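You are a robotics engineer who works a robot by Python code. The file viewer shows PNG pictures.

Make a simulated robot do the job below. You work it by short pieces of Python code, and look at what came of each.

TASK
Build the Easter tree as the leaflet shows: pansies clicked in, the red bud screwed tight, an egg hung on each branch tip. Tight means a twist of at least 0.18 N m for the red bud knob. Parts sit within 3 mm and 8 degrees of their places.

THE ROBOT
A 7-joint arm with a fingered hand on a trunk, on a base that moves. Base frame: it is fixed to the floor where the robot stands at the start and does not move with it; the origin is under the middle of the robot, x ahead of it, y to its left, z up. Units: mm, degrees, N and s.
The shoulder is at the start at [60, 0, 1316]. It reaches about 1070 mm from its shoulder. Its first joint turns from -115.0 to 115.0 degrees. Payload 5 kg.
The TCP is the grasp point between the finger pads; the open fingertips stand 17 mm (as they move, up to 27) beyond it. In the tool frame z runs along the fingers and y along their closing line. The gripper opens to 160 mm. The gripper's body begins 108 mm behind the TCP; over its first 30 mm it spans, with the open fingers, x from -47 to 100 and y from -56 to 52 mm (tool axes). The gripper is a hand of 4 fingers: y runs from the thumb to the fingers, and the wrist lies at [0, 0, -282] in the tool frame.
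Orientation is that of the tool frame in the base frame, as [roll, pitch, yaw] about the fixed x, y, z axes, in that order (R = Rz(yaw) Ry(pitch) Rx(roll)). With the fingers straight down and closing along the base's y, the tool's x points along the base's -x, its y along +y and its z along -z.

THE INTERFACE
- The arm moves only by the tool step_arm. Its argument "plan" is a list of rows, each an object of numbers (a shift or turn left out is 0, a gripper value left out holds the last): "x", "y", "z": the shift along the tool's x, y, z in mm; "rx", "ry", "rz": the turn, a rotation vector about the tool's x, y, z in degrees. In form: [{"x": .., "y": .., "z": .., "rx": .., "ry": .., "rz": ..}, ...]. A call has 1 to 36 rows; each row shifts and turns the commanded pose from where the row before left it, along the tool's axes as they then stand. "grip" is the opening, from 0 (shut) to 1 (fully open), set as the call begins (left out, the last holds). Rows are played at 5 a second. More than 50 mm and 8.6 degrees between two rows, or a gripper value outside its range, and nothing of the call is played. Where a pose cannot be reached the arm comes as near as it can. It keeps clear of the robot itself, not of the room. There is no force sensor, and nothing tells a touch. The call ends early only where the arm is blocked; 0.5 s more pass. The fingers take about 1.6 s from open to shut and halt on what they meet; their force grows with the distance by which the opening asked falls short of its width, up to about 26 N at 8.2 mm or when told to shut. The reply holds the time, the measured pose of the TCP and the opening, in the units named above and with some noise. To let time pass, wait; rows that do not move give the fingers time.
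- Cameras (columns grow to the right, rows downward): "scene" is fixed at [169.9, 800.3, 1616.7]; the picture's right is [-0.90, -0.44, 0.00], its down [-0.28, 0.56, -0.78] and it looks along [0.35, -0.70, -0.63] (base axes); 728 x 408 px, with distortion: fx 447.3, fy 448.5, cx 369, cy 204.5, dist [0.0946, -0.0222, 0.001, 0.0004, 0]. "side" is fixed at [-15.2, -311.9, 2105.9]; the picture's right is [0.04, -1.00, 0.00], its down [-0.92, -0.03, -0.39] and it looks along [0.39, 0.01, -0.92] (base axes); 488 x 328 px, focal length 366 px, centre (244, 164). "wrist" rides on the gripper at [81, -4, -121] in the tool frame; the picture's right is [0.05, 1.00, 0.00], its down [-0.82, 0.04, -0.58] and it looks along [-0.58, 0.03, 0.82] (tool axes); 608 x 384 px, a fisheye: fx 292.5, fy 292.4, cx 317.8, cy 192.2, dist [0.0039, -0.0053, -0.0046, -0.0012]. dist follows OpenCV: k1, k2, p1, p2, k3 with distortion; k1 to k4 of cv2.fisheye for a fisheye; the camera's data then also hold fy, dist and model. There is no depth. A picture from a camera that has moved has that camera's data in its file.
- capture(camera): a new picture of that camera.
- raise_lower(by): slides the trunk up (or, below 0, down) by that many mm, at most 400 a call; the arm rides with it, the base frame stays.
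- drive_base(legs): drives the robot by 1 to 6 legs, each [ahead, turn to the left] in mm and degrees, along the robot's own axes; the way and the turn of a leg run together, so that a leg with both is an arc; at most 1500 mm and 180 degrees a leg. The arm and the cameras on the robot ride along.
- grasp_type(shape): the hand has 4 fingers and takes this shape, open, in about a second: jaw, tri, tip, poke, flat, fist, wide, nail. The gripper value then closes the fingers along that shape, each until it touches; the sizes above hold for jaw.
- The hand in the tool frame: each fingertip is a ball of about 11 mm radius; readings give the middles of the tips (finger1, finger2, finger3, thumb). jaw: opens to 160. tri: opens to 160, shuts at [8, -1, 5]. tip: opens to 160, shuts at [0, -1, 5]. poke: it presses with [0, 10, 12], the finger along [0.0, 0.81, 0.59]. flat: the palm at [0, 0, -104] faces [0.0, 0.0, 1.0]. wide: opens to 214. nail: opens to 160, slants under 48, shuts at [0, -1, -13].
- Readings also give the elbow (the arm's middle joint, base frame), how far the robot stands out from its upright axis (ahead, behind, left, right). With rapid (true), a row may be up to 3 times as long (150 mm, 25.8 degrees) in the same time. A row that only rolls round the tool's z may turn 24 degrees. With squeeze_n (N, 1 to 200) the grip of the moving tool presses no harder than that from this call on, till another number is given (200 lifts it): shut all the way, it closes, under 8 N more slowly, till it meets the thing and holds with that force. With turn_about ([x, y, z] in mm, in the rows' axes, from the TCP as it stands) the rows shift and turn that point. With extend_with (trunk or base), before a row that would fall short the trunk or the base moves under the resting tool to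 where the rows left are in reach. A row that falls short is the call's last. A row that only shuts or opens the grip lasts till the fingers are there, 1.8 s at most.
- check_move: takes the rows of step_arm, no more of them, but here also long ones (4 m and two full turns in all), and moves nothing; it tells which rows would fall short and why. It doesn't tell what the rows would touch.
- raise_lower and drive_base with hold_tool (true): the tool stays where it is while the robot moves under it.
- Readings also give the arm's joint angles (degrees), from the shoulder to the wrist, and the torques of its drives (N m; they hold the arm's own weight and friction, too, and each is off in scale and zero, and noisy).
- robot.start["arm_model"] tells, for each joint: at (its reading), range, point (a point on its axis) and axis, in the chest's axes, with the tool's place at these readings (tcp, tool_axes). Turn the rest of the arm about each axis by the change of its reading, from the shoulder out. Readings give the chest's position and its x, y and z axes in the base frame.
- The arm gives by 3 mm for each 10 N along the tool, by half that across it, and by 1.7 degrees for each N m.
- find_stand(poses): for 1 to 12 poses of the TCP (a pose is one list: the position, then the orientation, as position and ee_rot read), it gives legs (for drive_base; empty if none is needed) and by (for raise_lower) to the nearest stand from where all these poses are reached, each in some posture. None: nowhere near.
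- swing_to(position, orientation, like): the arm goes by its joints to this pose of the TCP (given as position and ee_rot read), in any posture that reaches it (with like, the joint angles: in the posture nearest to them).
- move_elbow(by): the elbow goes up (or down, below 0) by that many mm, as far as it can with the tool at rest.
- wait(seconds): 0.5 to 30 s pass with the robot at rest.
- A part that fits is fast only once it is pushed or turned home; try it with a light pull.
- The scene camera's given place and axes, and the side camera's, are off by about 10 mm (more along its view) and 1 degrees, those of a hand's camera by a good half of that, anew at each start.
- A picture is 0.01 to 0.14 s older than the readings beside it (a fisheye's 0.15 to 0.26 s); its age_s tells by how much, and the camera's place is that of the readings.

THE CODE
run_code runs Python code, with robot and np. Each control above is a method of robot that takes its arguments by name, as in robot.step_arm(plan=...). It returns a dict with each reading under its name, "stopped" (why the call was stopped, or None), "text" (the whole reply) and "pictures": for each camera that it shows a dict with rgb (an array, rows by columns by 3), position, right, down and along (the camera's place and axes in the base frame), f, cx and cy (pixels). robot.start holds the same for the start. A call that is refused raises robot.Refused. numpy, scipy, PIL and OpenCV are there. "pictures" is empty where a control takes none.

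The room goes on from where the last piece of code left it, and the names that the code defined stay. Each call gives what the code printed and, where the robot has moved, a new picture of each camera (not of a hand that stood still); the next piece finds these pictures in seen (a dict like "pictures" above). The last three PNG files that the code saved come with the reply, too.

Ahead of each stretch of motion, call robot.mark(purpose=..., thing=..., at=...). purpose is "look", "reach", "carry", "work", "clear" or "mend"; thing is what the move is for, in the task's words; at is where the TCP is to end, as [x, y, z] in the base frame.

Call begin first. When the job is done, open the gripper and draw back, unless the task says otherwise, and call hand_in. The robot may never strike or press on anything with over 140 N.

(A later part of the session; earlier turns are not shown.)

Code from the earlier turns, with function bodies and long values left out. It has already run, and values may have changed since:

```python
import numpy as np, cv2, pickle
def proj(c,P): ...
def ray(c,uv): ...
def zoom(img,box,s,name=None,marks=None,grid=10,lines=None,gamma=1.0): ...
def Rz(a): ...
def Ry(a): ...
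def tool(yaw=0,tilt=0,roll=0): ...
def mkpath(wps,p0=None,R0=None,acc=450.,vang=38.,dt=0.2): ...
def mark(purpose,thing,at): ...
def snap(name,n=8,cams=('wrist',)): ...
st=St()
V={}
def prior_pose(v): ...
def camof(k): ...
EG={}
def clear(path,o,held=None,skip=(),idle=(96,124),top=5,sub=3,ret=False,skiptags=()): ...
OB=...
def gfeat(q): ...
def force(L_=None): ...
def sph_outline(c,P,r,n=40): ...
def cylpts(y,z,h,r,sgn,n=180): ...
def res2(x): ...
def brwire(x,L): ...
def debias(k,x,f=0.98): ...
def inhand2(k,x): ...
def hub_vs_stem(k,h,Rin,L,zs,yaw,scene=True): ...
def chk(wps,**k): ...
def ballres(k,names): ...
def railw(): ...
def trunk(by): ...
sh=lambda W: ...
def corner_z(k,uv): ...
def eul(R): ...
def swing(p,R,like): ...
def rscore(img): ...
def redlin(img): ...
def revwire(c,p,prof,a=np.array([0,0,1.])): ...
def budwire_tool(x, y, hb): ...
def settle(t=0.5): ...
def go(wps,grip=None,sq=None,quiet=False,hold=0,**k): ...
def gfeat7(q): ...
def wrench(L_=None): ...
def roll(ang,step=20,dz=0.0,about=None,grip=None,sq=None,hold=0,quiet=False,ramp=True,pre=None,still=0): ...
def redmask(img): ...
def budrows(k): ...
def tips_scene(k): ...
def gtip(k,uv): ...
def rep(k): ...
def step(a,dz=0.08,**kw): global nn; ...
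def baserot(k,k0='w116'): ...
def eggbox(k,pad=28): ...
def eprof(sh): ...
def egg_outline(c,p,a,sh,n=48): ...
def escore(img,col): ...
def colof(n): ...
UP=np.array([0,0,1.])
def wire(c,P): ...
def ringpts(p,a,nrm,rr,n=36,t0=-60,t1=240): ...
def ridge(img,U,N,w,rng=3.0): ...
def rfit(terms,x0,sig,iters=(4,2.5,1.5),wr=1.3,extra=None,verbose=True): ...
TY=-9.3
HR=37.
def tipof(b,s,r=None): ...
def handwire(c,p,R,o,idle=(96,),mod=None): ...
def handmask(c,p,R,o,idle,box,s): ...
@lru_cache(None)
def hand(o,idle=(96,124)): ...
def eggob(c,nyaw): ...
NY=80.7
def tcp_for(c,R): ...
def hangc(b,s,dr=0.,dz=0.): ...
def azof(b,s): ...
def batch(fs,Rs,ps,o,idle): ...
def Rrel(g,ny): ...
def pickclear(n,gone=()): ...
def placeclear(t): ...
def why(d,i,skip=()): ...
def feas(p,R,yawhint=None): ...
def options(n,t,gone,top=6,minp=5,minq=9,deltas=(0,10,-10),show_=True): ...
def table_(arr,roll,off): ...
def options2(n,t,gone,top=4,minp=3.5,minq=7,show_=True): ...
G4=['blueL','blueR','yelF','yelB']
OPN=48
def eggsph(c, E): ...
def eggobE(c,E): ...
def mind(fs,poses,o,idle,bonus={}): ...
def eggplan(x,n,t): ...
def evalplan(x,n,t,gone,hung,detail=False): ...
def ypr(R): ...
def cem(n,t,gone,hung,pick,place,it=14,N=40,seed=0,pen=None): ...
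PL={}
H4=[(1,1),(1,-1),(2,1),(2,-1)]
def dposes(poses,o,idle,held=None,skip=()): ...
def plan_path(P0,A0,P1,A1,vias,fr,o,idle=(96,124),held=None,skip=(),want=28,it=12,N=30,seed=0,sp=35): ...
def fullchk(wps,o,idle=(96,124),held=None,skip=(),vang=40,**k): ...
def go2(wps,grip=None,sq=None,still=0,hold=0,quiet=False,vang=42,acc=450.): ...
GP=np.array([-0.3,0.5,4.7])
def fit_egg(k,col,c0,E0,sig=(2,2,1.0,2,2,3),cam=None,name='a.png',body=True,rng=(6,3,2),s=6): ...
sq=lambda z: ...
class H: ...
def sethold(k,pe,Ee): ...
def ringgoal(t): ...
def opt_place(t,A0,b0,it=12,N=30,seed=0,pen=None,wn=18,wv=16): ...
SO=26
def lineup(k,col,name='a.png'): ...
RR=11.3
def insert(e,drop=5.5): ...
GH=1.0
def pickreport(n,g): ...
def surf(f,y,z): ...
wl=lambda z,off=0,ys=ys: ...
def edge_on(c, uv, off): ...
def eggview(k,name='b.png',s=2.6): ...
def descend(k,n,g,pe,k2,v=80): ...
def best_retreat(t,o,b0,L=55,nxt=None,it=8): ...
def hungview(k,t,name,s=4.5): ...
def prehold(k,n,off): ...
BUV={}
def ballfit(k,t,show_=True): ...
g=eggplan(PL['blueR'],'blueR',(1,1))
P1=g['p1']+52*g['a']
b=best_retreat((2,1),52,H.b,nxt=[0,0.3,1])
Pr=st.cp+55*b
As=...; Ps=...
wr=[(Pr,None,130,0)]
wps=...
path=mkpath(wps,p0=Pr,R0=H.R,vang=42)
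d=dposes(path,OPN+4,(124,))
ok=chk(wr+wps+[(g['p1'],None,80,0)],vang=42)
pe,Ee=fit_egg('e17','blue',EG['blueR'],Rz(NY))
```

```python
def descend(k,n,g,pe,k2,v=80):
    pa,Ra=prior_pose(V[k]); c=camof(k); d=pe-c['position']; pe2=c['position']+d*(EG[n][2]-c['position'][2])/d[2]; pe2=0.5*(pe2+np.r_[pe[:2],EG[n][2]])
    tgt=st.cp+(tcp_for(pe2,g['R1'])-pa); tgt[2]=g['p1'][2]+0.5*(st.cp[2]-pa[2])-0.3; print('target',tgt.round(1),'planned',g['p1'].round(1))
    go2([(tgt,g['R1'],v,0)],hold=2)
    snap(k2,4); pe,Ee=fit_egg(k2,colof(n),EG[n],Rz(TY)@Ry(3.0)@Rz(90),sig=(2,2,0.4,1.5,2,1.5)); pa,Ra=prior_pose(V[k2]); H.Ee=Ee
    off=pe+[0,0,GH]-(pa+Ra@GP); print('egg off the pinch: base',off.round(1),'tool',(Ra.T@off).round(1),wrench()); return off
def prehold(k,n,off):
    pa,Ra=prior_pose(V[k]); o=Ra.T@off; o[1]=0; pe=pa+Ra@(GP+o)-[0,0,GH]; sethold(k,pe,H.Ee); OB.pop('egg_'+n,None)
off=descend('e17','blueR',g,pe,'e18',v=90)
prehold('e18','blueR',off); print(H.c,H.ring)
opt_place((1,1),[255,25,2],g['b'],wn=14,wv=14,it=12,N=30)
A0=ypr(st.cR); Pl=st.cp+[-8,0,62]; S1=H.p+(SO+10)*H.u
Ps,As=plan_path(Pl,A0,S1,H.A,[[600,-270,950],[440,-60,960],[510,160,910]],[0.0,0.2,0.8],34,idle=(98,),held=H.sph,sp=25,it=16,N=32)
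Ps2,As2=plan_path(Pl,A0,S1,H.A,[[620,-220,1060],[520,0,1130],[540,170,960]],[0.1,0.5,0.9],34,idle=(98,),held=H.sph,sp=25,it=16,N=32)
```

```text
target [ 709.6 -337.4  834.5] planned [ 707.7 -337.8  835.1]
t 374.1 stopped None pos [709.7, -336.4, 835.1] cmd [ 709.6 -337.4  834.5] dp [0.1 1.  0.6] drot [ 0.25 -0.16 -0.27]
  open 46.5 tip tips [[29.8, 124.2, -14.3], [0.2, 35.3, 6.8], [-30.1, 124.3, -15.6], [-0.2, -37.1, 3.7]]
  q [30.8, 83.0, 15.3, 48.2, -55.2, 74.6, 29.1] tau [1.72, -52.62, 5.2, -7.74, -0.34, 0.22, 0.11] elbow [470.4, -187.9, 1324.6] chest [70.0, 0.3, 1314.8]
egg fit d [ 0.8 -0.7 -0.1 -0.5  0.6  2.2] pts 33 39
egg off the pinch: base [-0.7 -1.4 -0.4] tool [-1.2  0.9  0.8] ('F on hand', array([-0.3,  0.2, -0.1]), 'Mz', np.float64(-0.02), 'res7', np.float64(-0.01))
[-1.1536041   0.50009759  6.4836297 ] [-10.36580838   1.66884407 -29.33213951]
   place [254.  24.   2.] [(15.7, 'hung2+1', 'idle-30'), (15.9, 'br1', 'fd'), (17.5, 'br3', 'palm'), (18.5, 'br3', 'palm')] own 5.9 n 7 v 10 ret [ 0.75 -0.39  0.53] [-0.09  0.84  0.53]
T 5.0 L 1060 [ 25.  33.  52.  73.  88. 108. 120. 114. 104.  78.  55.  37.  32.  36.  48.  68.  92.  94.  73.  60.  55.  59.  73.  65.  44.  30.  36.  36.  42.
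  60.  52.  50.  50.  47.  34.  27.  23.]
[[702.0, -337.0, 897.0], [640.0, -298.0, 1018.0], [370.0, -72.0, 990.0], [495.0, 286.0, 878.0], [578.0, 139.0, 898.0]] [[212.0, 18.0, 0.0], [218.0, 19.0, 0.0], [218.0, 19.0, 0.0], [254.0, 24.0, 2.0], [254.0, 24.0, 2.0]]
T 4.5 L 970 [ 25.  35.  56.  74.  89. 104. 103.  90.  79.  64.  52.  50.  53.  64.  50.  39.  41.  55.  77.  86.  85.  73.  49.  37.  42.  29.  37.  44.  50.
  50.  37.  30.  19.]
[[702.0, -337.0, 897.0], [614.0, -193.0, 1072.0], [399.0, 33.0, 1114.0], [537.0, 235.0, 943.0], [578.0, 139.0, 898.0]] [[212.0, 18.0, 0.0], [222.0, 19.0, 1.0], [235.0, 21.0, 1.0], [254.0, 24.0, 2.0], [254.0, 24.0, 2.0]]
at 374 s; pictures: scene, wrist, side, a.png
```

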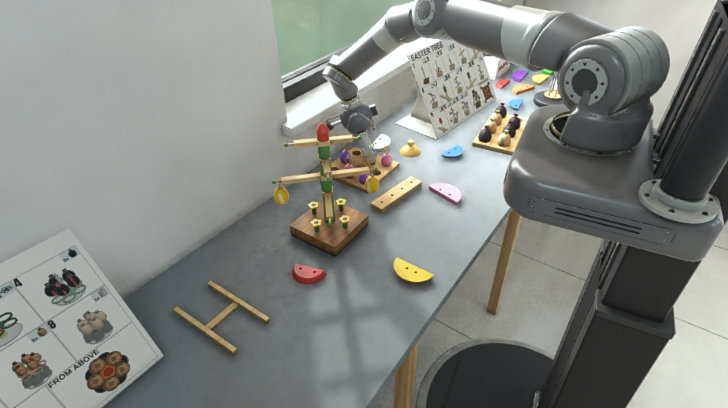

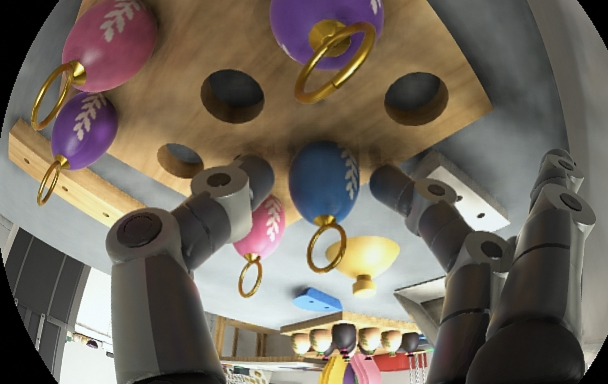

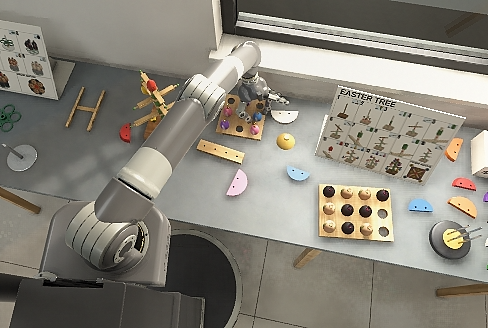

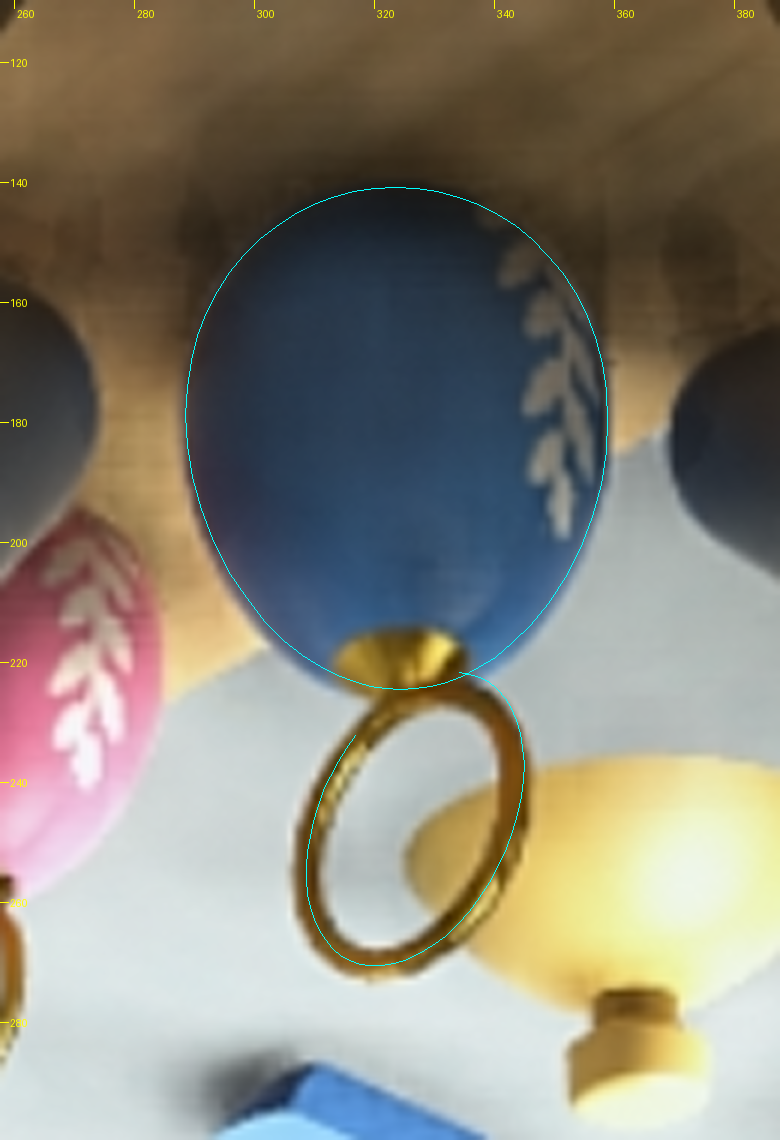

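```python
Ps,As=plan_path(Pl,A0,S1,H.A,[[640,-200,1060],[545,0,1170],[555,195,960]],[0.1,0.4,0.9],34,idle=(98,),held=H.sph,sp=12,it=22,N=32,want=32)
wps=[(st.cp+[0,0,14],st.cR,50,6),(Pl,st.cR,150,22)]+[(Ps[i],tool(*As[i]),220,bl) for i,bl in ((1,70),(2,70),(3,40))]+[(S1,H.R,120,6),(H.p+SO*H.u,H.R,60,0)]
path=fullchk(wps,34,idle=(98,),held=H.sph,vang=42,skip=('tray','table')); d=dposes(path,34,(98,),H.sph); print(d.round(0)); print(chk(wps+[(H.p,None,50,0)],vang=42))
```

```text
T 4.5 L 954 [ 26.  36.  55.  67.  80.  93. 104.  85.  66.  55.  47.  42.  36.  33.  45.  37.  32.  43.  44.  39.  40.  40.  52.  38.  32.  44.  67.  82.  73.
  53.  34.  20.]
[[702.0, -337.0, 897.0], [638.0, -212.0, 1045.0], [520.0, 57.0, 1187.0], [558.0, 246.0, 962.0], [578.0, 139.0, 898.0]] [[212.0, 18.0, 0.0], [219.0, 19.0, 0.0], [239.0, 22.0, 2.0], [254.0, 24.0, 2.0], [254.0, 24.0, 2.0]]
clear [(9.2, 'br1', 'held', np.float64(1.0)), (9.3, 'sill', 'cam', np.float64(0.04)), (15.5, 'wall', 'wrist', np.float64(0.0)), (16.9, 'white', 'idle30', np.float64(0.0)), (17.1, 'egg_pinkF', 'ttip', np.float64(0.0))]
28 rows ok
[-9. -2. 11. 18. 29. 55. 73. 92. 94. 68. 53. 43. 34. 39. 36. 28. 33. 39. 46. 38. 35. 63. 76. 60. 46. 32. 20. 14.  9.]
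ok
at 374 s; pictures: scene, wrist, side
```

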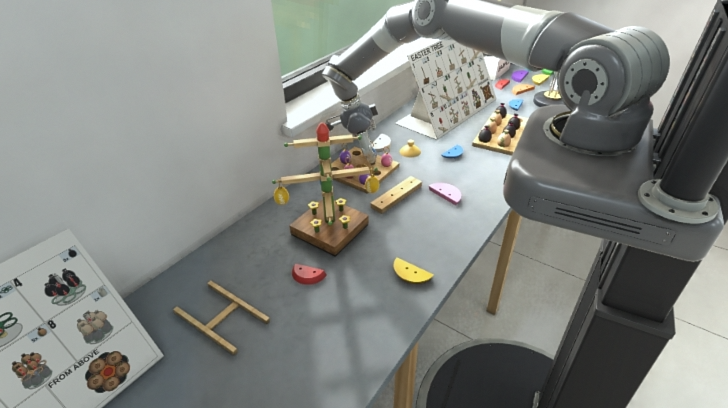

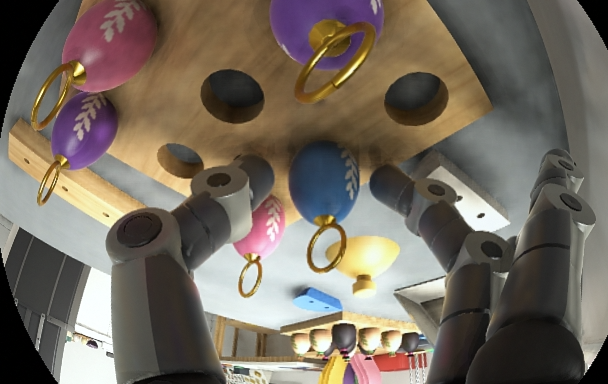

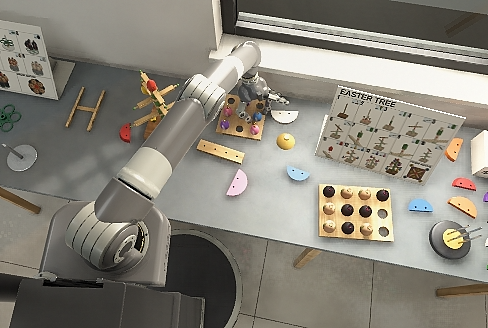

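```python
vias=[([632,-210,1050],(219,18,0)),([515,60,1195],(239,20,1)),([548,228,955],(254,24,2))]
wps=[(st.cp+[-1.5,0,14],st.cR,50,6),(Pl,st.cR,150,22)]+[(vias[i][0],tool(*vias[i][1]),220,bl) for i,bl in ((0,70),(1,70),(2,45))]+[(S1,H.R,120,6),(H.p+SO*H.u,H.R,60,0)]
path=fullchk(wps,34,idle=(98,),held=H.sph,vang=42,skip=('tray','table')); d=dposes(path,34,(98,),H.sph); print(d.round(0))
if d[5:-3].min()>24 and chk(wps+[(H.p,None,50,0)],vang=42)=='ok':
    mark('carry','blue egg',H.p)
    go2(wps,grip=0,sq=8,still=4,hold=2)
    snap('e19',6,('wrist','scene')); e=lineup('e19','blue')
```

```text
clear [(9.2, 'br1', 'held', np.float64(1.0)), (10.1, 'sill', 'cam', np.float64(0.04)), (15.5, 'wall', 'wrist', np.float64(0.0)), (16.9, 'white', 'idle30', np.float64(0.0)), (17.1, 'egg_pinkF', 'ttip', np.float64(0.0))]
27 rows ok
[-9. -2. 12. 19. 30. 57. 77. 96. 94. 70. 57. 47. 38. 47. 39. 37. 40. 43. 48. 30. 23. 55. 53. 39. 29. 19. 14.  9.]
at 374 s; pictures: scene, wrist, side
```

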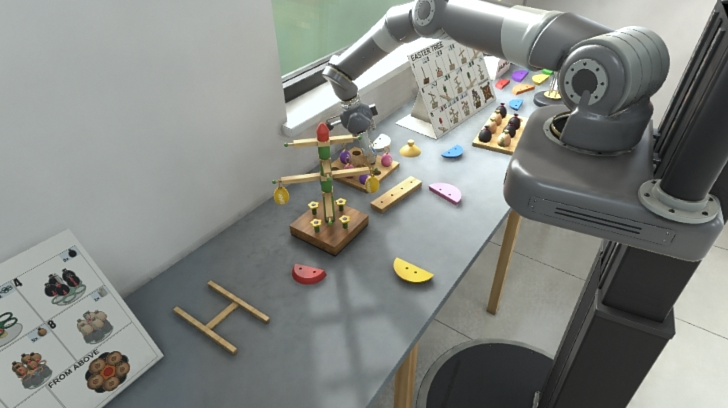

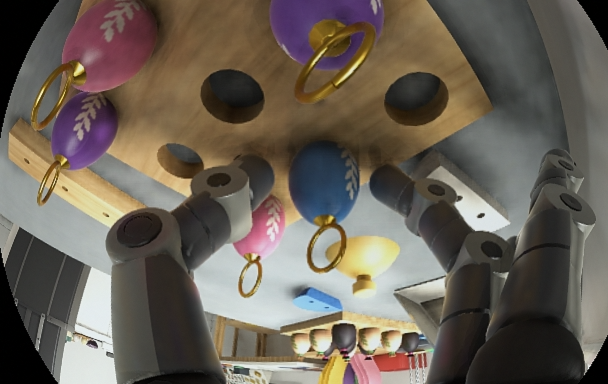

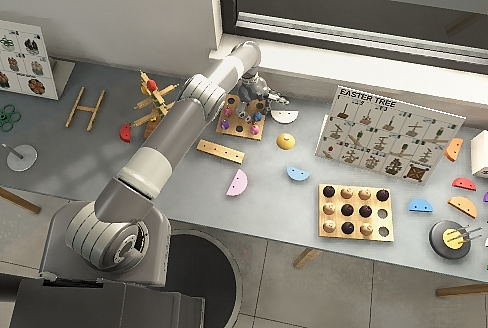

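```python
vias[2]=([553,243,960],(254,24,2))
wps=[(st.cp+[-1.5,0,14],st.cR,50,6),(Pl,st.cR,150,22)]+[(vias[i][0],tool(*vias[i][1]),220,bl) for i,bl in ((0,70),(1,70),(2,45))]+[(S1,H.R,120,6),(H.p+SO*H.u,H.R,60,0)]
path=fullchk(wps,34,idle=(98,),held=H.sph,vang=42,skip=('tray','table')); d=dposes(path,34,(98,),H.sph); print(d.round(0))
if d[5:-4].min()>26 and chk(wps+[(H.p,None,50,0)],vang=42)=='ok':
    mark('carry','blue egg',H.p)
    go2(wps,grip=0,sq=8,still=4,hold=2)
    snap('e19',6,('wrist','scene')); e=lineup('e19','blue')
```

```text
clear [(9.2, 'br1', 'held', np.float64(1.0)), (10.1, 'sill', 'cam', np.float64(0.04)), (15.5, 'wall', 'wrist', np.float64(0.0)), (16.9, 'white', 'idle30', np.float64(0.0)), (17.1, 'egg_pinkF', 'ttip', np.float64(0.0))]
28 rows ok
[-9. -2. 12. 19. 29. 55. 75. 95. 96. 72. 58. 48. 39. 44. 42. 36. 40. 47. 47. 43. 30. 53. 72. 57. 43. 31. 20. 14.  9.]
t 382.0 stopped None pos [583.4, 131.0, 900.1] cmd [583.4 130.8 898.3] dp [-0.   0.2  1.8] drot [-0.12  0.12  0.1 ]
  open 30.5 tip tips [[30.2, 95.3, 3.9], [0.6, 26.0, 6.1], [-29.4, 94.9, 4.4], [-0.4, -27.5, 4.2]]
  q [-6.2, 59.9, 26.1, 100.9, -73.2, 64.2, 67.4] tau [1.38, -40.37, 7.85, -4.32, -0.15, 0.79, 0.17] elbow [479.7, 59.9, 1481.3] chest [69.8, 0.3, 1316.5]
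egg fit d [ 0.3  0.4 -0.8  2.2 -1.8  2.4] pts 37 43
ball: px off [-5.4 13.8] shift [-3.2 -3.4  5.6] size fit [-3.  -1.6  6.1]
ring from ball: out 15.3 side -3.3 up -4.7 n 8
at 382 s; pictures: scene, wrist, side, a.png
```

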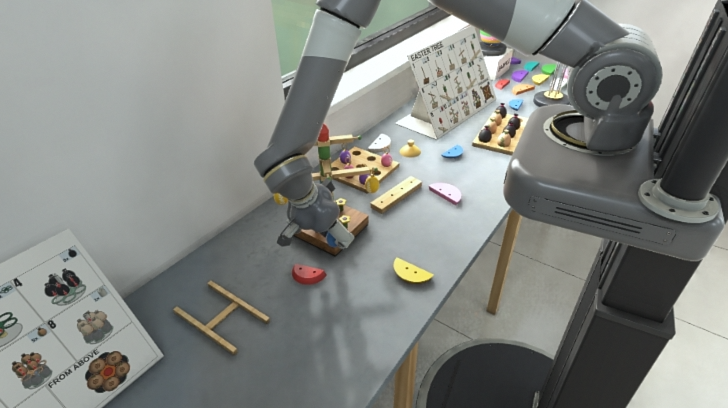

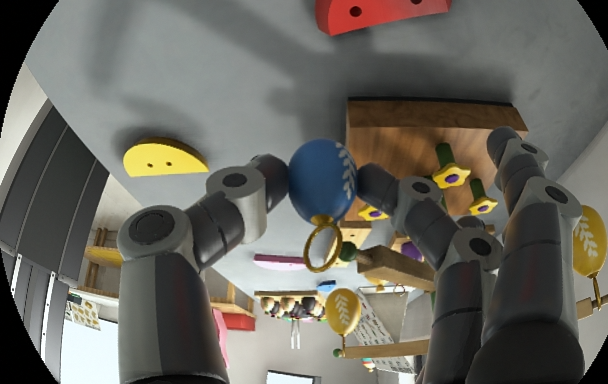

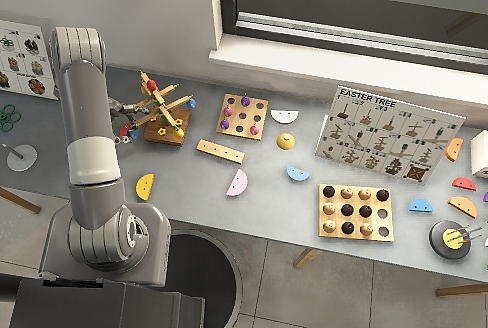

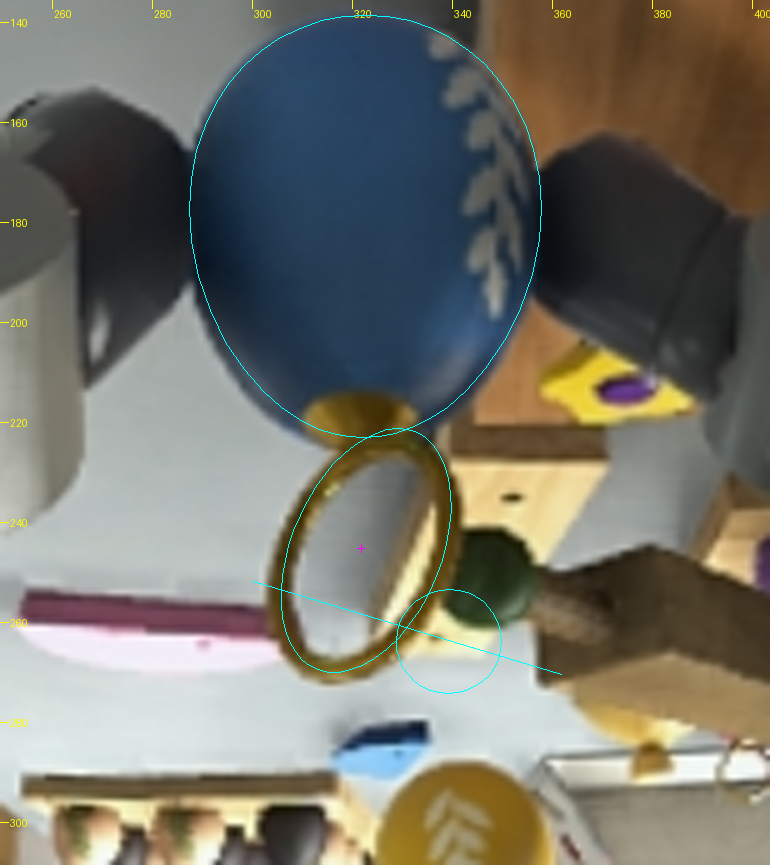

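```python
def findball(k,t,rng=9):
    c=camof(k); B=tipof(*t); u0=proj(c,B)[0]; rp=5*c['f']/np.linalg.norm(B-c['position']); img=V[k]['rgb'].astype(np.float32)
    G=np.clip((img[...,1]-np.maximum(img[...,0],img[...,2]))/(img[...,1]+12)/0.08,-0.0,1)
    x0,y0=int(u0[0])-30,int(u0[1])-30; sub=cv2.resize(G[y0:y0+61,x0:x0+61],None,fx=4,fy=4,interpolation=cv2.INTER_LINEAR); yy,xx=np.mgrid[:244,:244]; X=x0+(xx+.5)/4-.5; Y=y0+(yy+.5)/4-.5
    best=(-1e9,None)
    for du in np.arange(-rng,rng+.1,0.5):
        for dv in np.arange(-rng,rng+.1,0.5):
            d=np.hypot(X-u0[0]-du,Y-u0[1]-dv); s=sub[d<rp].sum()-1.5*sub[(d>rp+0.3)&(d<rp+3)].sum()
            if s>best[0]: best=(s,u0+[du,dv])
    print('ball at',best[1].round(1),'fill %.2f'%(best[0]/(16*np.pi*rp*rp))); return best[1]
def ballfit(k,t,show_=True):
    c=camof(k); B=tipof(*t); u0=proj(c,B)[0]; u=np.array(BUV[k],float) if k in BUV else findball(k,t); d=ray(c,u); W=np.diag([1/1.5**2,1/1.5**2,1/1.0**2]); lam=(d@W@(B-c['position']))/(d@W@d); Bm=c['position']+lam*d
    print('ball: px off',(u-u0).round(1),'shift',(Bm-B).round(1)); return Bm,wire(c,egg_outline(c,Bm,UP,[5.,5.,0.],36)[0])
e=lineup('e19','blue')
```

```text
egg fit d [-0.1 -0.6 -0.5  1.5 -0.5  0.2] pts 37 47
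ball at [347.3 252.6] fill 0.70
ball: px off [2.5 2.5] shift [ 1.  -0.9  1. ]
ring from ball: out 14.5 side 2.9 up -0.5 n 7
at 382 s; pictures: a.png
```

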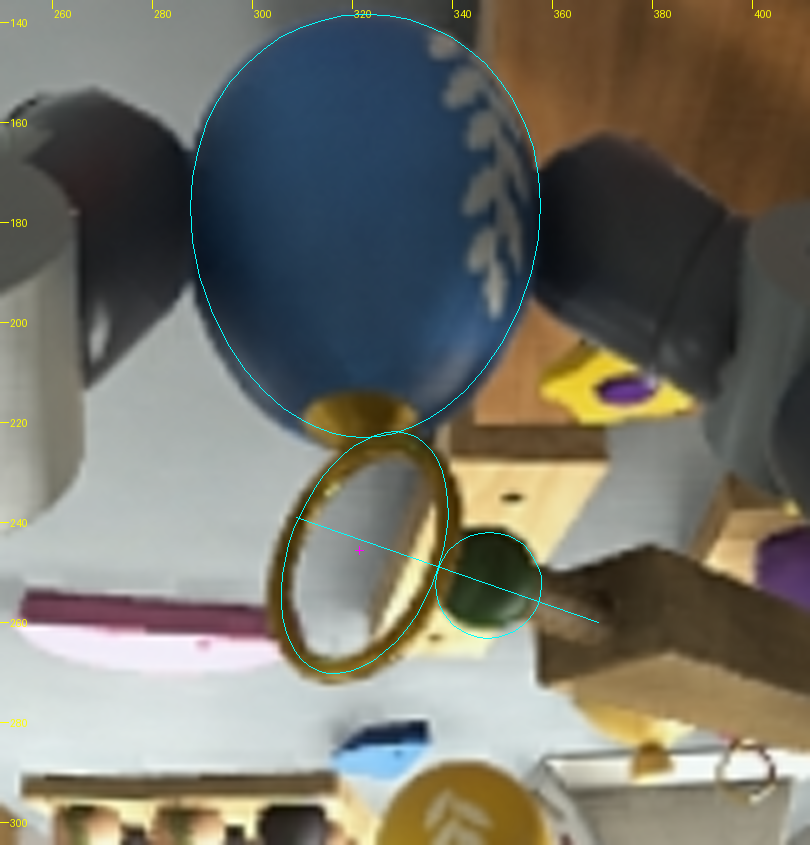

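```python
_prehold=prehold
def prehold(k,n,off): _prehold(k,n,off); H.ring0=H.ring.copy(); H.c0=H.c.copy(); H.E0=H.E.copy()
def lineup(k,col,name='a.png'):
    pa,Ra=prior_pose(V[k]); c=camof(k); pe,Ee=fit_egg(k,col,pa+Ra@H.c0,Ra@H.E0,sig=(1.2,1.2,1.2,3,3,5),name=None); rf=pe+HR*Ee[:,2]
    d=rf-c['position']; d/=np.linalg.norm(d); r0=pa+Ra@H.ring0; rg=c['position']+d*((r0-c['position'])@d); rc=0.7*rg+0.3*rf; print('depth of fit past the prior %.1f'%((rf-rg)@d),'moved across',np.linalg.norm(rg-r0).round(1))
    Bm,wb=ballfit(k,H.t); u=H.u; v=np.cross(UP,u); e=rc-Bm
    print('ring from ball: out %.1f side %.1f up %.1f'%(e@u,e@v,e[2]),'n %.0f'%np.degrees(np.arccos(abs(Ee[:,0]@u))))
    wr=proj(c,ringpts(rf,Ee[:,2],Ee[:,0],RR,48,0,360)[0]); U=np.r_[wr,wb]; lo=U.min(0)-[45,60]; hi=U.max(0)+[45,30]
    zoom(V[k]['rgb'],(lo[0],lo[1],hi[0],hi[1]),6,name,grid=10,gamma=0.75,lines=[wr,wb,proj(c,np.array([Bm-18*u,Bm+25*u]))],marks=proj(c,rc))
    return e
H.ring0=np.array([-10.366,1.669,-29.332]); H.c0=np.array([-1.154,0.5,6.484]); H.E0=V['e18']['tR'].T@H.Ee
BUV['e19']=(346.8,251.3); e=lineup('e19','blue')
```

```text
egg fit d [ 0.3  0.7 -0.5  1.5 -1.5  2.4] pts 38 41
depth of fit past the prior 0.5 moved across 0.9
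ball: px off [2.  1.2] shift [ 0.9 -0.5  0.5]
ring from ball: out 15.9 side 0.9 up 0.7 n 8
at 382 s; pictures: a.png
```

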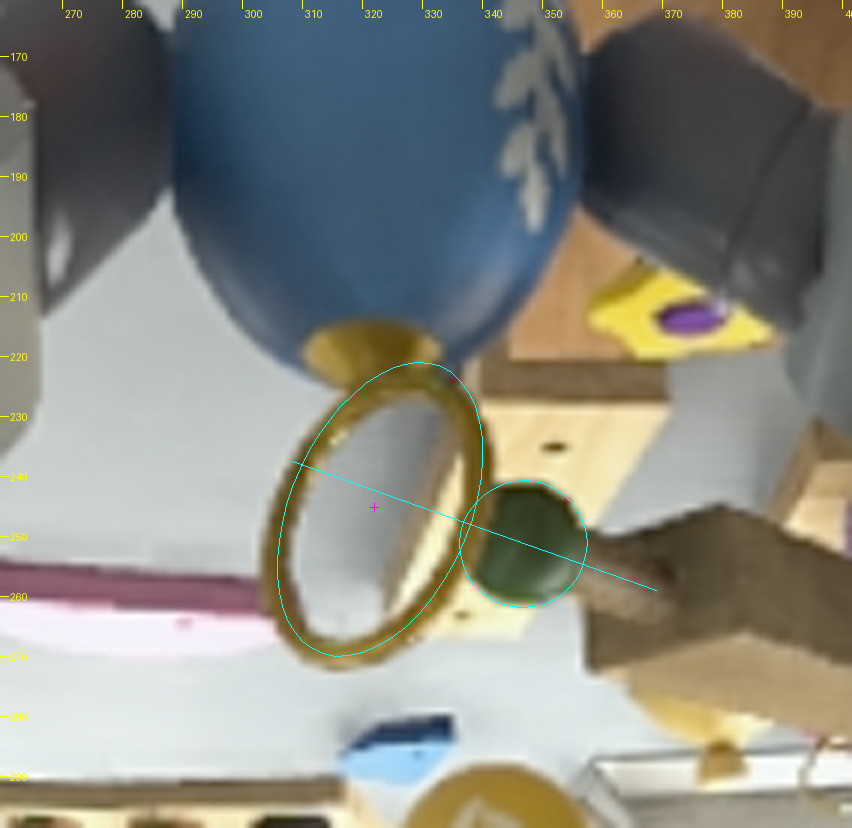

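```python
RR=11.0; HR=37.3
v=np.cross(UP,H.u); insert(15.5*H.u+1.2*v+1.0*UP,drop=5.8)
snap('e20',6,('wrist','scene')); print(wrench())
zoom(V['e20']['rgb'],(275,205,370,295),9,'b.png',grid=10,gamma=0.7)
```

```text
t 383.5 stopped None pos [598.8, 107.9, 892.2] cmd [599.1 108.8 891.5] dp [-0.3 -0.9  0.7] drot [-0.12  0.12  0.1 ]
  open 30.5 tip tips [[30.2, 95.3, 3.9], [0.6, 26.0, 6.1], [-29.4, 94.9, 4.4], [-0.4, -27.5, 4.2]]
  q [-4.6, 60.7, 24.7, 99.4, -73.4, 63.3, 65.0] tau [1.58, -41.81, 7.78, -3.72, -0.18, 0.65, 0.2] elbow [482.9, 46.4, 1472.7] chest [69.8, 0.1, 1316.5]
('F on hand', array([-0.3, -0.2,  0.3]), 'Mz', np.float64(0.02), 'res7', np.float64(0.07))
at 384 s; pictures: scene, wrist, side, b.png
```

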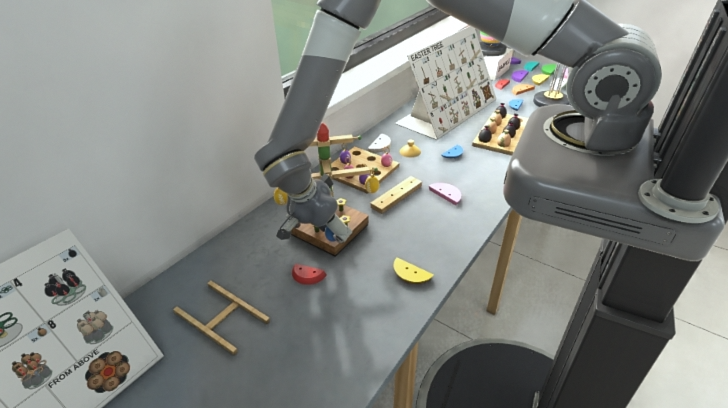

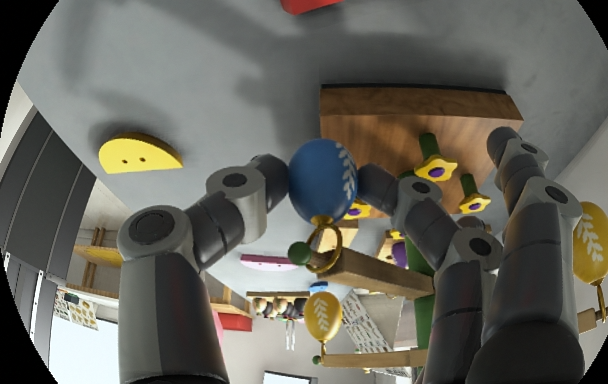

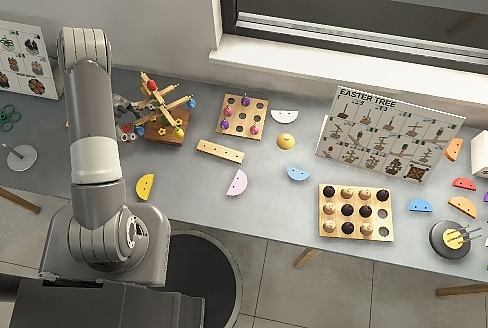

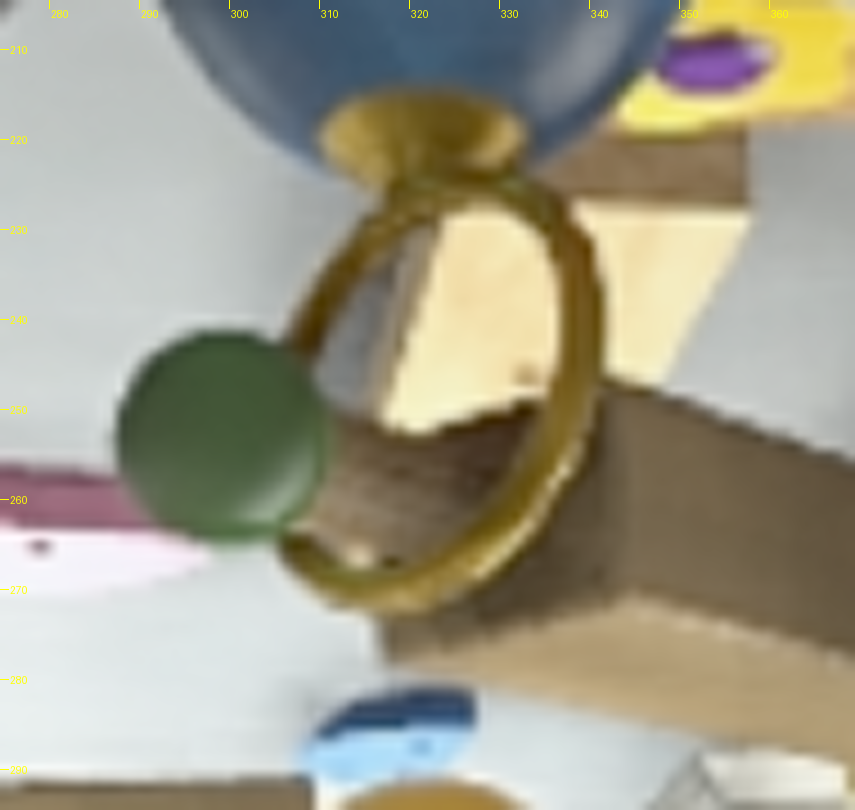

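```python
OB['hung1+1']=eggob(hangc(1,1),azof(1,1))
PL['pinkF']=cem('pinkF',(3,1),G4,H4,(256,10,0),(306,10,0),it=10)
g=eggplan(PL['pinkF'],'pinkF',(3,1)); pickreport('pinkF',g); P1=g['p1']+52*g['a']
b=best_retreat((1,1),52,H.b,nxt=[-0.7,0.3,0.6]); Pr=st.cp+55*b
Ps,As=plan_path(Pr,H.A,P1,PL['pinkF'][:3],[[500,190,990],[470,0,1140],[630,-305,960]],[0.0,0.5,0.95],OPN+4,idle=(124,),sp=14,it=22,N=32,want=32)
wr=[(Pr,None,130,0)]
wps=[(Ps[1],tool(*As[1]),220,45),(Ps[2],tool(*As[2]),220,70),(Ps[3],tool(*As[3]),220,30),(P1,g['R1'],110,0)]
path=mkpath(wps,p0=Pr,R0=H.R,vang=42); print(dposes(path,OPN+4,(124,)).round(0),chk(wr+wps+[(g['p1'],None,80,0)],vang=42)); clear(path,OPN+4,idle=(124,))
```

```text
pinkF (3, 1) cost 0.97 pick [254.  14.   2.] appr [-0.07  0.12] place [306.  14.   3.] dev [-1. -1.  7.] ret [0.83 0.06 0.56]
   pick [(9.4, 'own', 'ftip'), (9.4, 'tray', 'ttip'), (10.7, 'tray', 'ttip')]
   place [(23.3, 'br3', 'td'), (27.8, 'br2', 'idle-30'), (28.0, 'br2', 'idle-30')] own 7.9 n 7 v 1
   q [  8.  70. -26.  86.  16.  30. -30.] [-32.  37. -19. 120.  -7.  20. -22.]
clear [(4.7, 'tray', 'ttip', np.float64(1.0)), (5.4, 'egg_pinkF', 'ftip', np.float64(1.0)), (14.1, 'egg_purpB', 'idle30', np.float64(1.0)), (16.9, 'table', 'ttip', np.float64(1.0)), (39.1, 'egg_purpF', 'cam', np.float64(1.0)), (41.2, 'white', 'idle-30', np.float64(1.0)), (48.4, 'rack', 'tm', np.float64(1.0)), (51.8, 'egg_pinkL', 'cam', np.float64(1.0))]
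clear [(2.7, 'tray', 'idle30', np.float64(0.0)), (13.2, 'egg_purpB', 'idle30', np.float64(0.0)), (16.4, 'table', 'idle30', np.float64(0.0)), (22.2, 'white', 'idle-30', np.float64(0.0)), (39.1, 'egg_purpF', 'cam', np.float64(0.0)), (51.8, 'egg_pinkL', 'cam', np.float64(0.0))]
retreat [-0.04  0.8   0.6 ] [ 8.3  8.1 10.1 15.5 21.5] [(13.2, 'hung2+1', 'idle-30'), (18.9, 'br3', 'palm'), (19.8, 'br2', 'idle-30')]
T 3.8 L 827 [24. 36. 57. 69. 61. 44. 38. 42. 32. 33. 37. 37. 47. 44. 31. 35. 44. 53. 57. 41. 35. 41. 57. 78. 80. 50. 18.]
[[597.0, 153.0, 924.0], [543.0, 210.0, 1013.0], [456.0, -11.0, 1131.0], [616.0, -282.0, 955.0], [643.0, -321.0, 887.0]] [[254.0, 24.0, 2.0], [254.0, 24.0, 2.0], [254.0, 17.0, 2.0], [254.0, 14.0, 2.0], [254.0, 14.0, 2.0]]
[20. 22. 31. 58. 57. 40. 42. 31. 38. 37. 32. 34. 46. 62. 39. 37. 58. 89. 62. 40. 24. 13. 12.] ok
clear [(11.7, 'egg_pinkF', 'ftip', np.float64(1.0)), (20.0, 'hung2+1', 'idle-30', np.float64(0.0)), (21.5, 'hung1+1', 'ftip', np.float64(0.0)), (22.9, 'br2', 'idle-30', np.float64(0.0)), (26.7, 'br1', 'ftip', np.float64(0.06))]
at 384 s; pictures: scene, wrist, side
```

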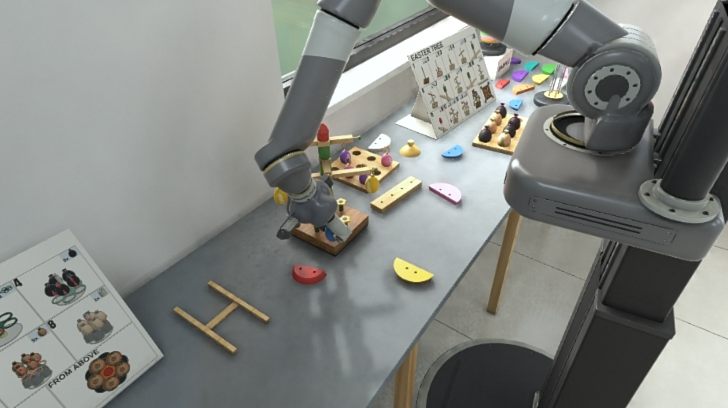

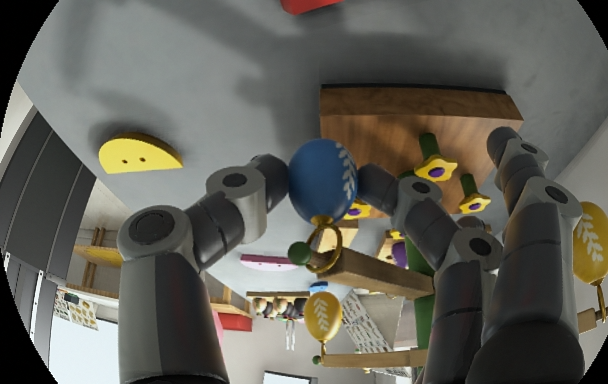

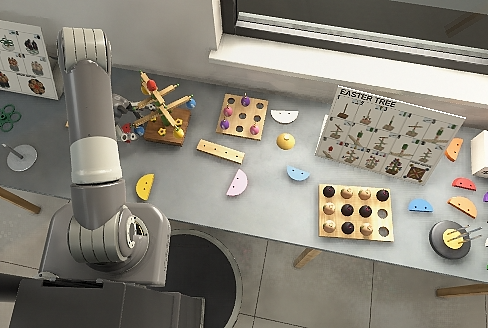

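```python
mark('clear','blue egg',Pr)
go2(wr,grip=52/160,still=3,hold=1)
snap('e21',1,('wrist','scene')); hungview('e21',(1,1),'c.png')
mark('reach','pink egg',g['p1'])
go2(wps,grip=OPN/160,hold=2)
snap('e22',6); pe,Ee=fit_egg('e22','pink',EG['pinkF'],Rz(TY)@Ry(3.0)@Rz(90)); eggview('e22'); print(wrench())
```

```text
t 386.4 stopped None pos [598.1, 152.9, 924.8] cmd [596.9 152.9 924.4] dp [1.2 0.  0.4] drot [-0.14  0.03  0.14]
  open 49.7 tip tips [[30.5, 124.1, -15.1], [0.6, 36.4, 7.2], [-30.0, 124.9, -15.0], [0.1, -39.5, 4.5]]
  q [-8.1, 58.4, 26.6, 97.6, -70.6, 68.1, 63.1] tau [1.59, -41.02, 7.82, -4.88, -0.14, 0.84, 0.09] elbow [472.6, 67.2, 1487.9] chest [69.8, 0.2, 1316.5]
t 391.5 stopped None pos [643.4, -320.3, 887.7] cmd [ 643.2 -321.5  887.2] dp [0.2 1.2 0.5] drot [0.26 0.15 0.03]
  open 46.2 tip tips [[30.5, 124.1, -15.1], [0.2, 33.8, 7.3], [-30.0, 124.9, -15.0], [0.4, -37.2, 4.4]]
  q [39.4, 60.9, 18.4, 90.7, -64.7, 43.2, 20.0] tau [1.51, -45.29, 6.45, -5.87, -0.29, 0.0, 0.15] elbow [412.7, -215.9, 1473.0] chest [70.0, -0.1, 1316.2]
egg fit d [ 0.7  0.2 -0.8 -1.1 -0.5 -1.5] pts 49 47
('F on hand', array([-0.6,  0.3, -0.1]), 'Mz', np.float64(-0.0), 'res7', np.float64(0.02))
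at 391 s; pictures: scene, wrist, side, c.png, a.png, b.png
```

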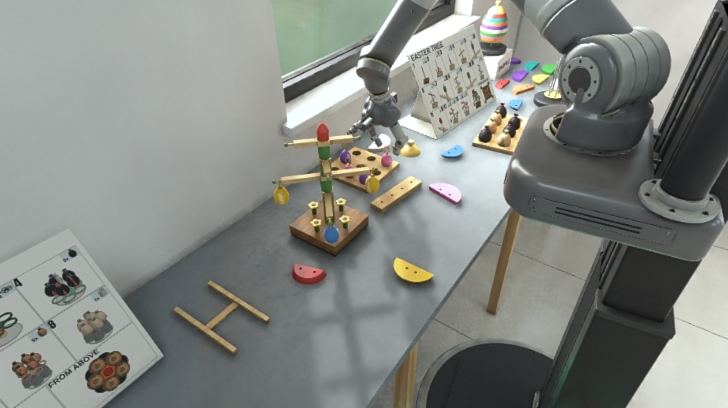

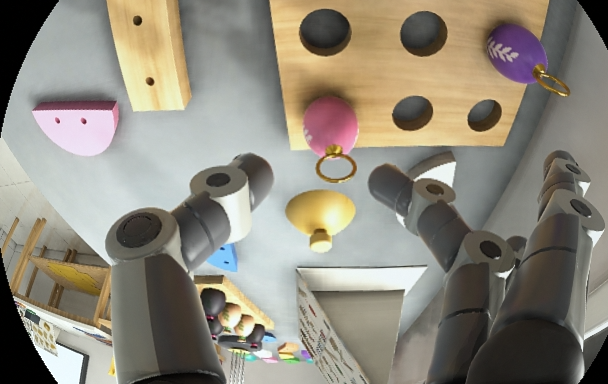

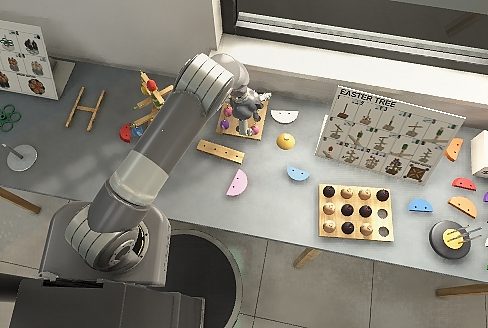

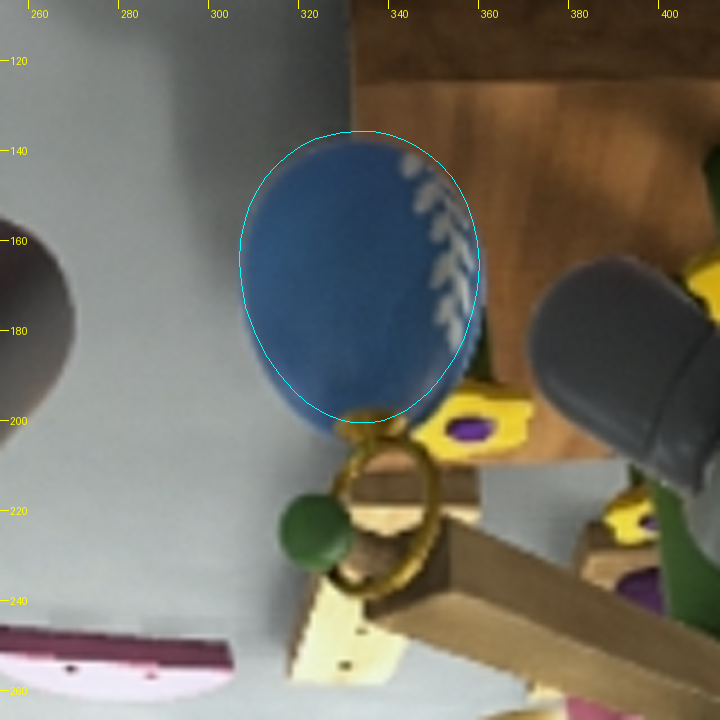

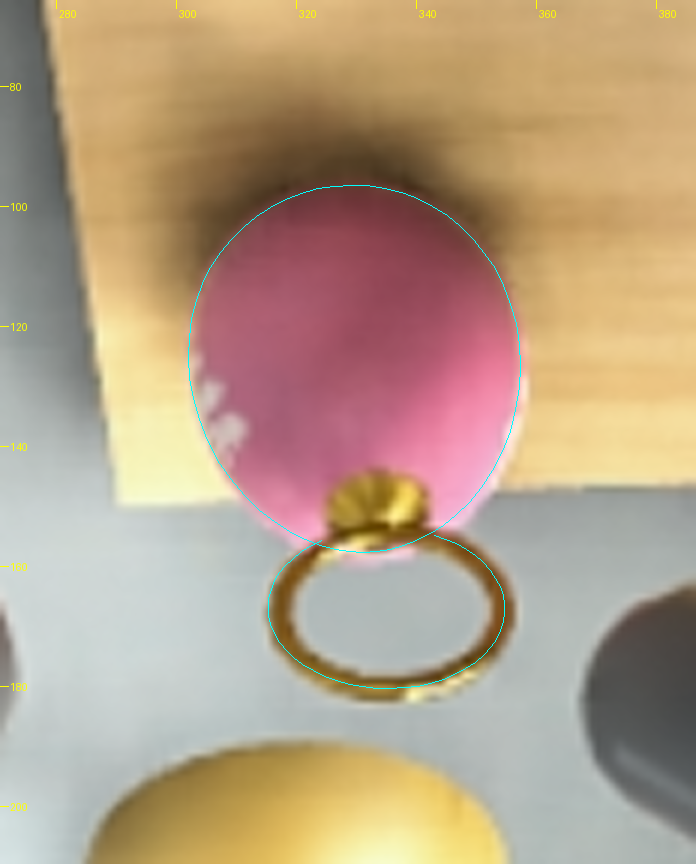

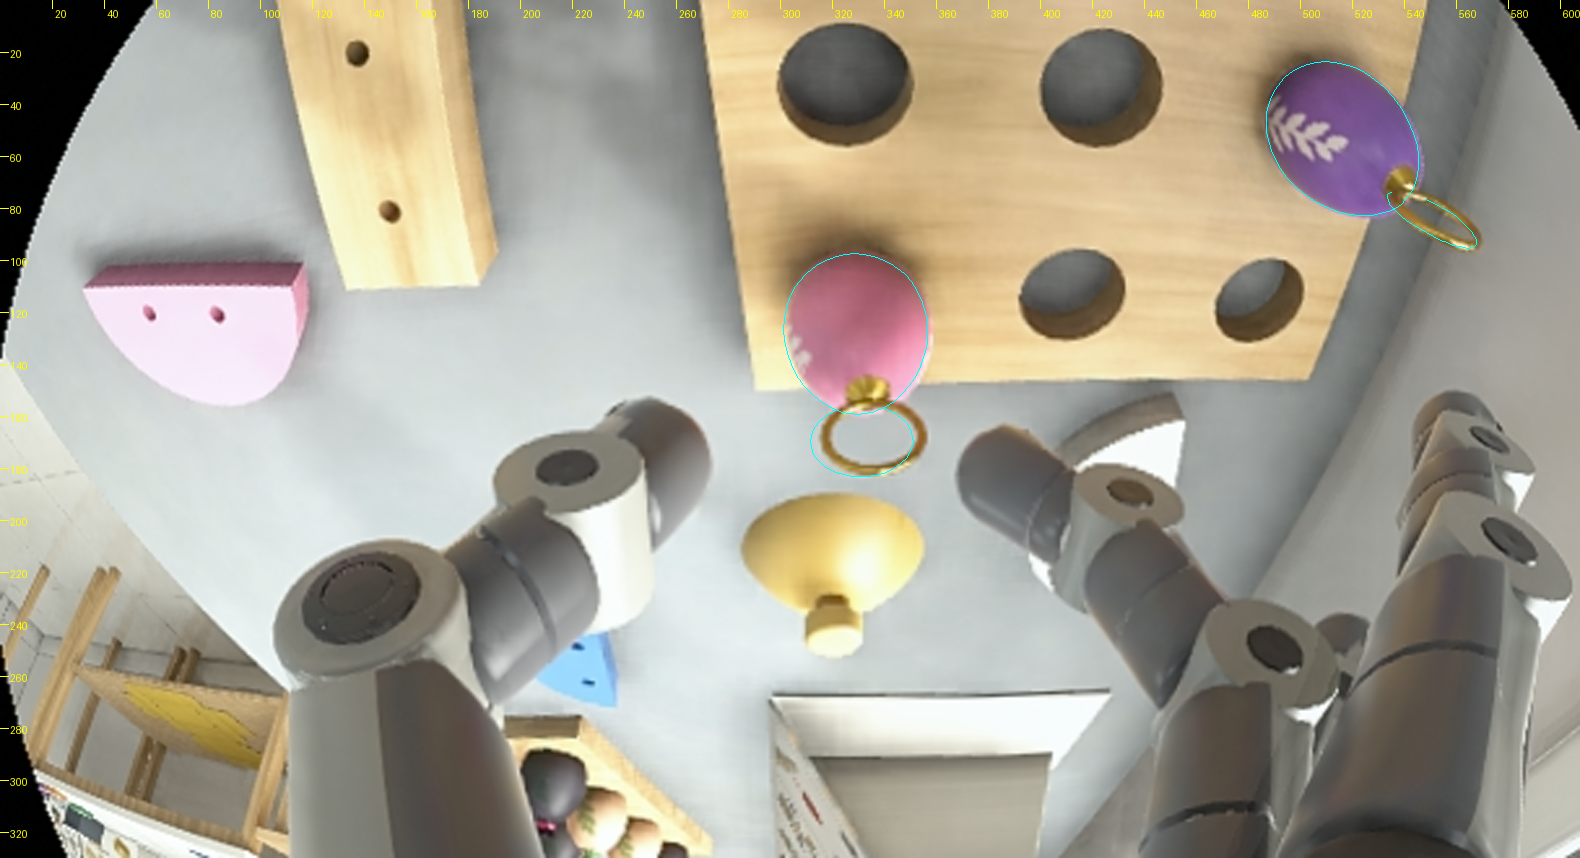

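```python
off=descend('e22','pinkF',g,pe,'e23',v=100)
prehold('e23','pinkF',off); print(H.c,H.ring)
opt_place((3,1),[300,11,0],g['b'],wn=14,wv=14,it=10,N=30)
A0=ypr(st.cR); Pl=st.cp+[-3,0,45]; S1=H.p+(SO+10)*H.u
Ps,As=plan_path(Pl,A0,S1,H.A,[[560,-170,1060],[490,20,1140],[545,150,1020]],[0.0,0.4,0.9],34,idle=(98,),held=H.sph,sp=14,it=22,N=32,want=32)
wps=[(st.cp+[0,0,14],st.cR,50,6),(Pl,st.cR,150,18)]+[(Ps[i],tool(*As[i]),220,bl) for i,bl in ((1,70),(2,60),(3,35))]+[(S1,H.R,120,6),(H.p+SO*H.u,H.R,60,0)]
path=fullchk(wps,34,idle=(98,),held=H.sph,vang=42,skip=('tray','table')); d=dposes(path,34,(98,),H.sph); print(d.round(0)); print(chk(wps+[(H.p,None,50,0)],vang=42))
```

```text
target [ 647.9 -327.5  834.6] planned [ 647.1 -327.9  835.2]
t 392.7 stopped None pos [648.7, -327.2, 835.4] cmd [ 647.9 -327.5  834.6] dp [0.8 0.3 0.8] drot [0.26 0.15 0.03]
  open 46.2 tip tips [[30.5, 124.1, -15.1], [0.2, 33.8, 7.3], [-30.0, 124.9, -15.0], [0.4, -37.2, 4.4]]
  q [38.8, 68.0, 17.5, 85.5, -67.1, 41.5, 22.0] tau [1.69, -46.45, 6.08, -5.41, -0.3, -0.05, 0.15] elbow [429.2, -222.6, 1427.0] chest [69.8, 0.0, 1316.4]
egg fit d [ 1.1  0.  -0.3 -0.  -0.1  0.4] pts 43 45
egg off the pinch: base [ 0.  -0.7 -0.5] tool [-0.5  0.2  0.6] ('F on hand', array([-0.7,  0.7,  0.7]), 'Mz', np.float64(-0.0), 'res7', np.float64(0.02))
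[-0.57814494  0.47439669  6.31886818] [ -9.32157998   3.28805898 -29.83255847]
   place [302.  14.   5.] [(24.3, 'br3', 'ftip'), (25.2, 'br2', 'idle-30'), (25.5, 'br2', 'idle-30'), (31.5, 'hung2+1', 'idle-30')] own 8.1 n 5 v 1 ret [0.98 0.06 0.18] [-0.63  0.76  0.18]
T 3.5 L 726 [ 31.  45.  70.  89. 102. 100. 100. 108. 113. 110.  84.  58.  36.  32.  44.  59.  52.  32.  32.  45.  35.  36.  34.  21.]
[[645.0, -328.0, 880.0], [525.0, -231.0, 1068.0], [487.0, -12.0, 1151.0], [550.0, 115.0, 1020.0], [594.0, 105.0, 994.0]] [[254.0, 14.0, 2.0], [264.0, 14.0, 2.0], [282.0, 14.0, 4.0], [302.0, 14.0, 5.0], [302.0, 14.0, 5.0]]
clear [(10.5, 'br3', 'held', np.float64(1.0)), (14.7, 'egg_purpB', 'idle30', np.float64(0.0)), (22.7, 'white', 'idle-30', np.float64(0.0)), (28.7, 'br1', 'held', np.float64(1.0)), (30.1, 'bud', 'idle-30', np.float64(0.71))]
21 rows ok
[ -9.  -2.  14.  31.  52.  85. 102.  99. 101. 109.  82.  45.  32.  50.  42.  30.  45.  35.  35.  24.  16.  10.]
ok
at 393 s; pictures: scene, wrist, side, a.png
```

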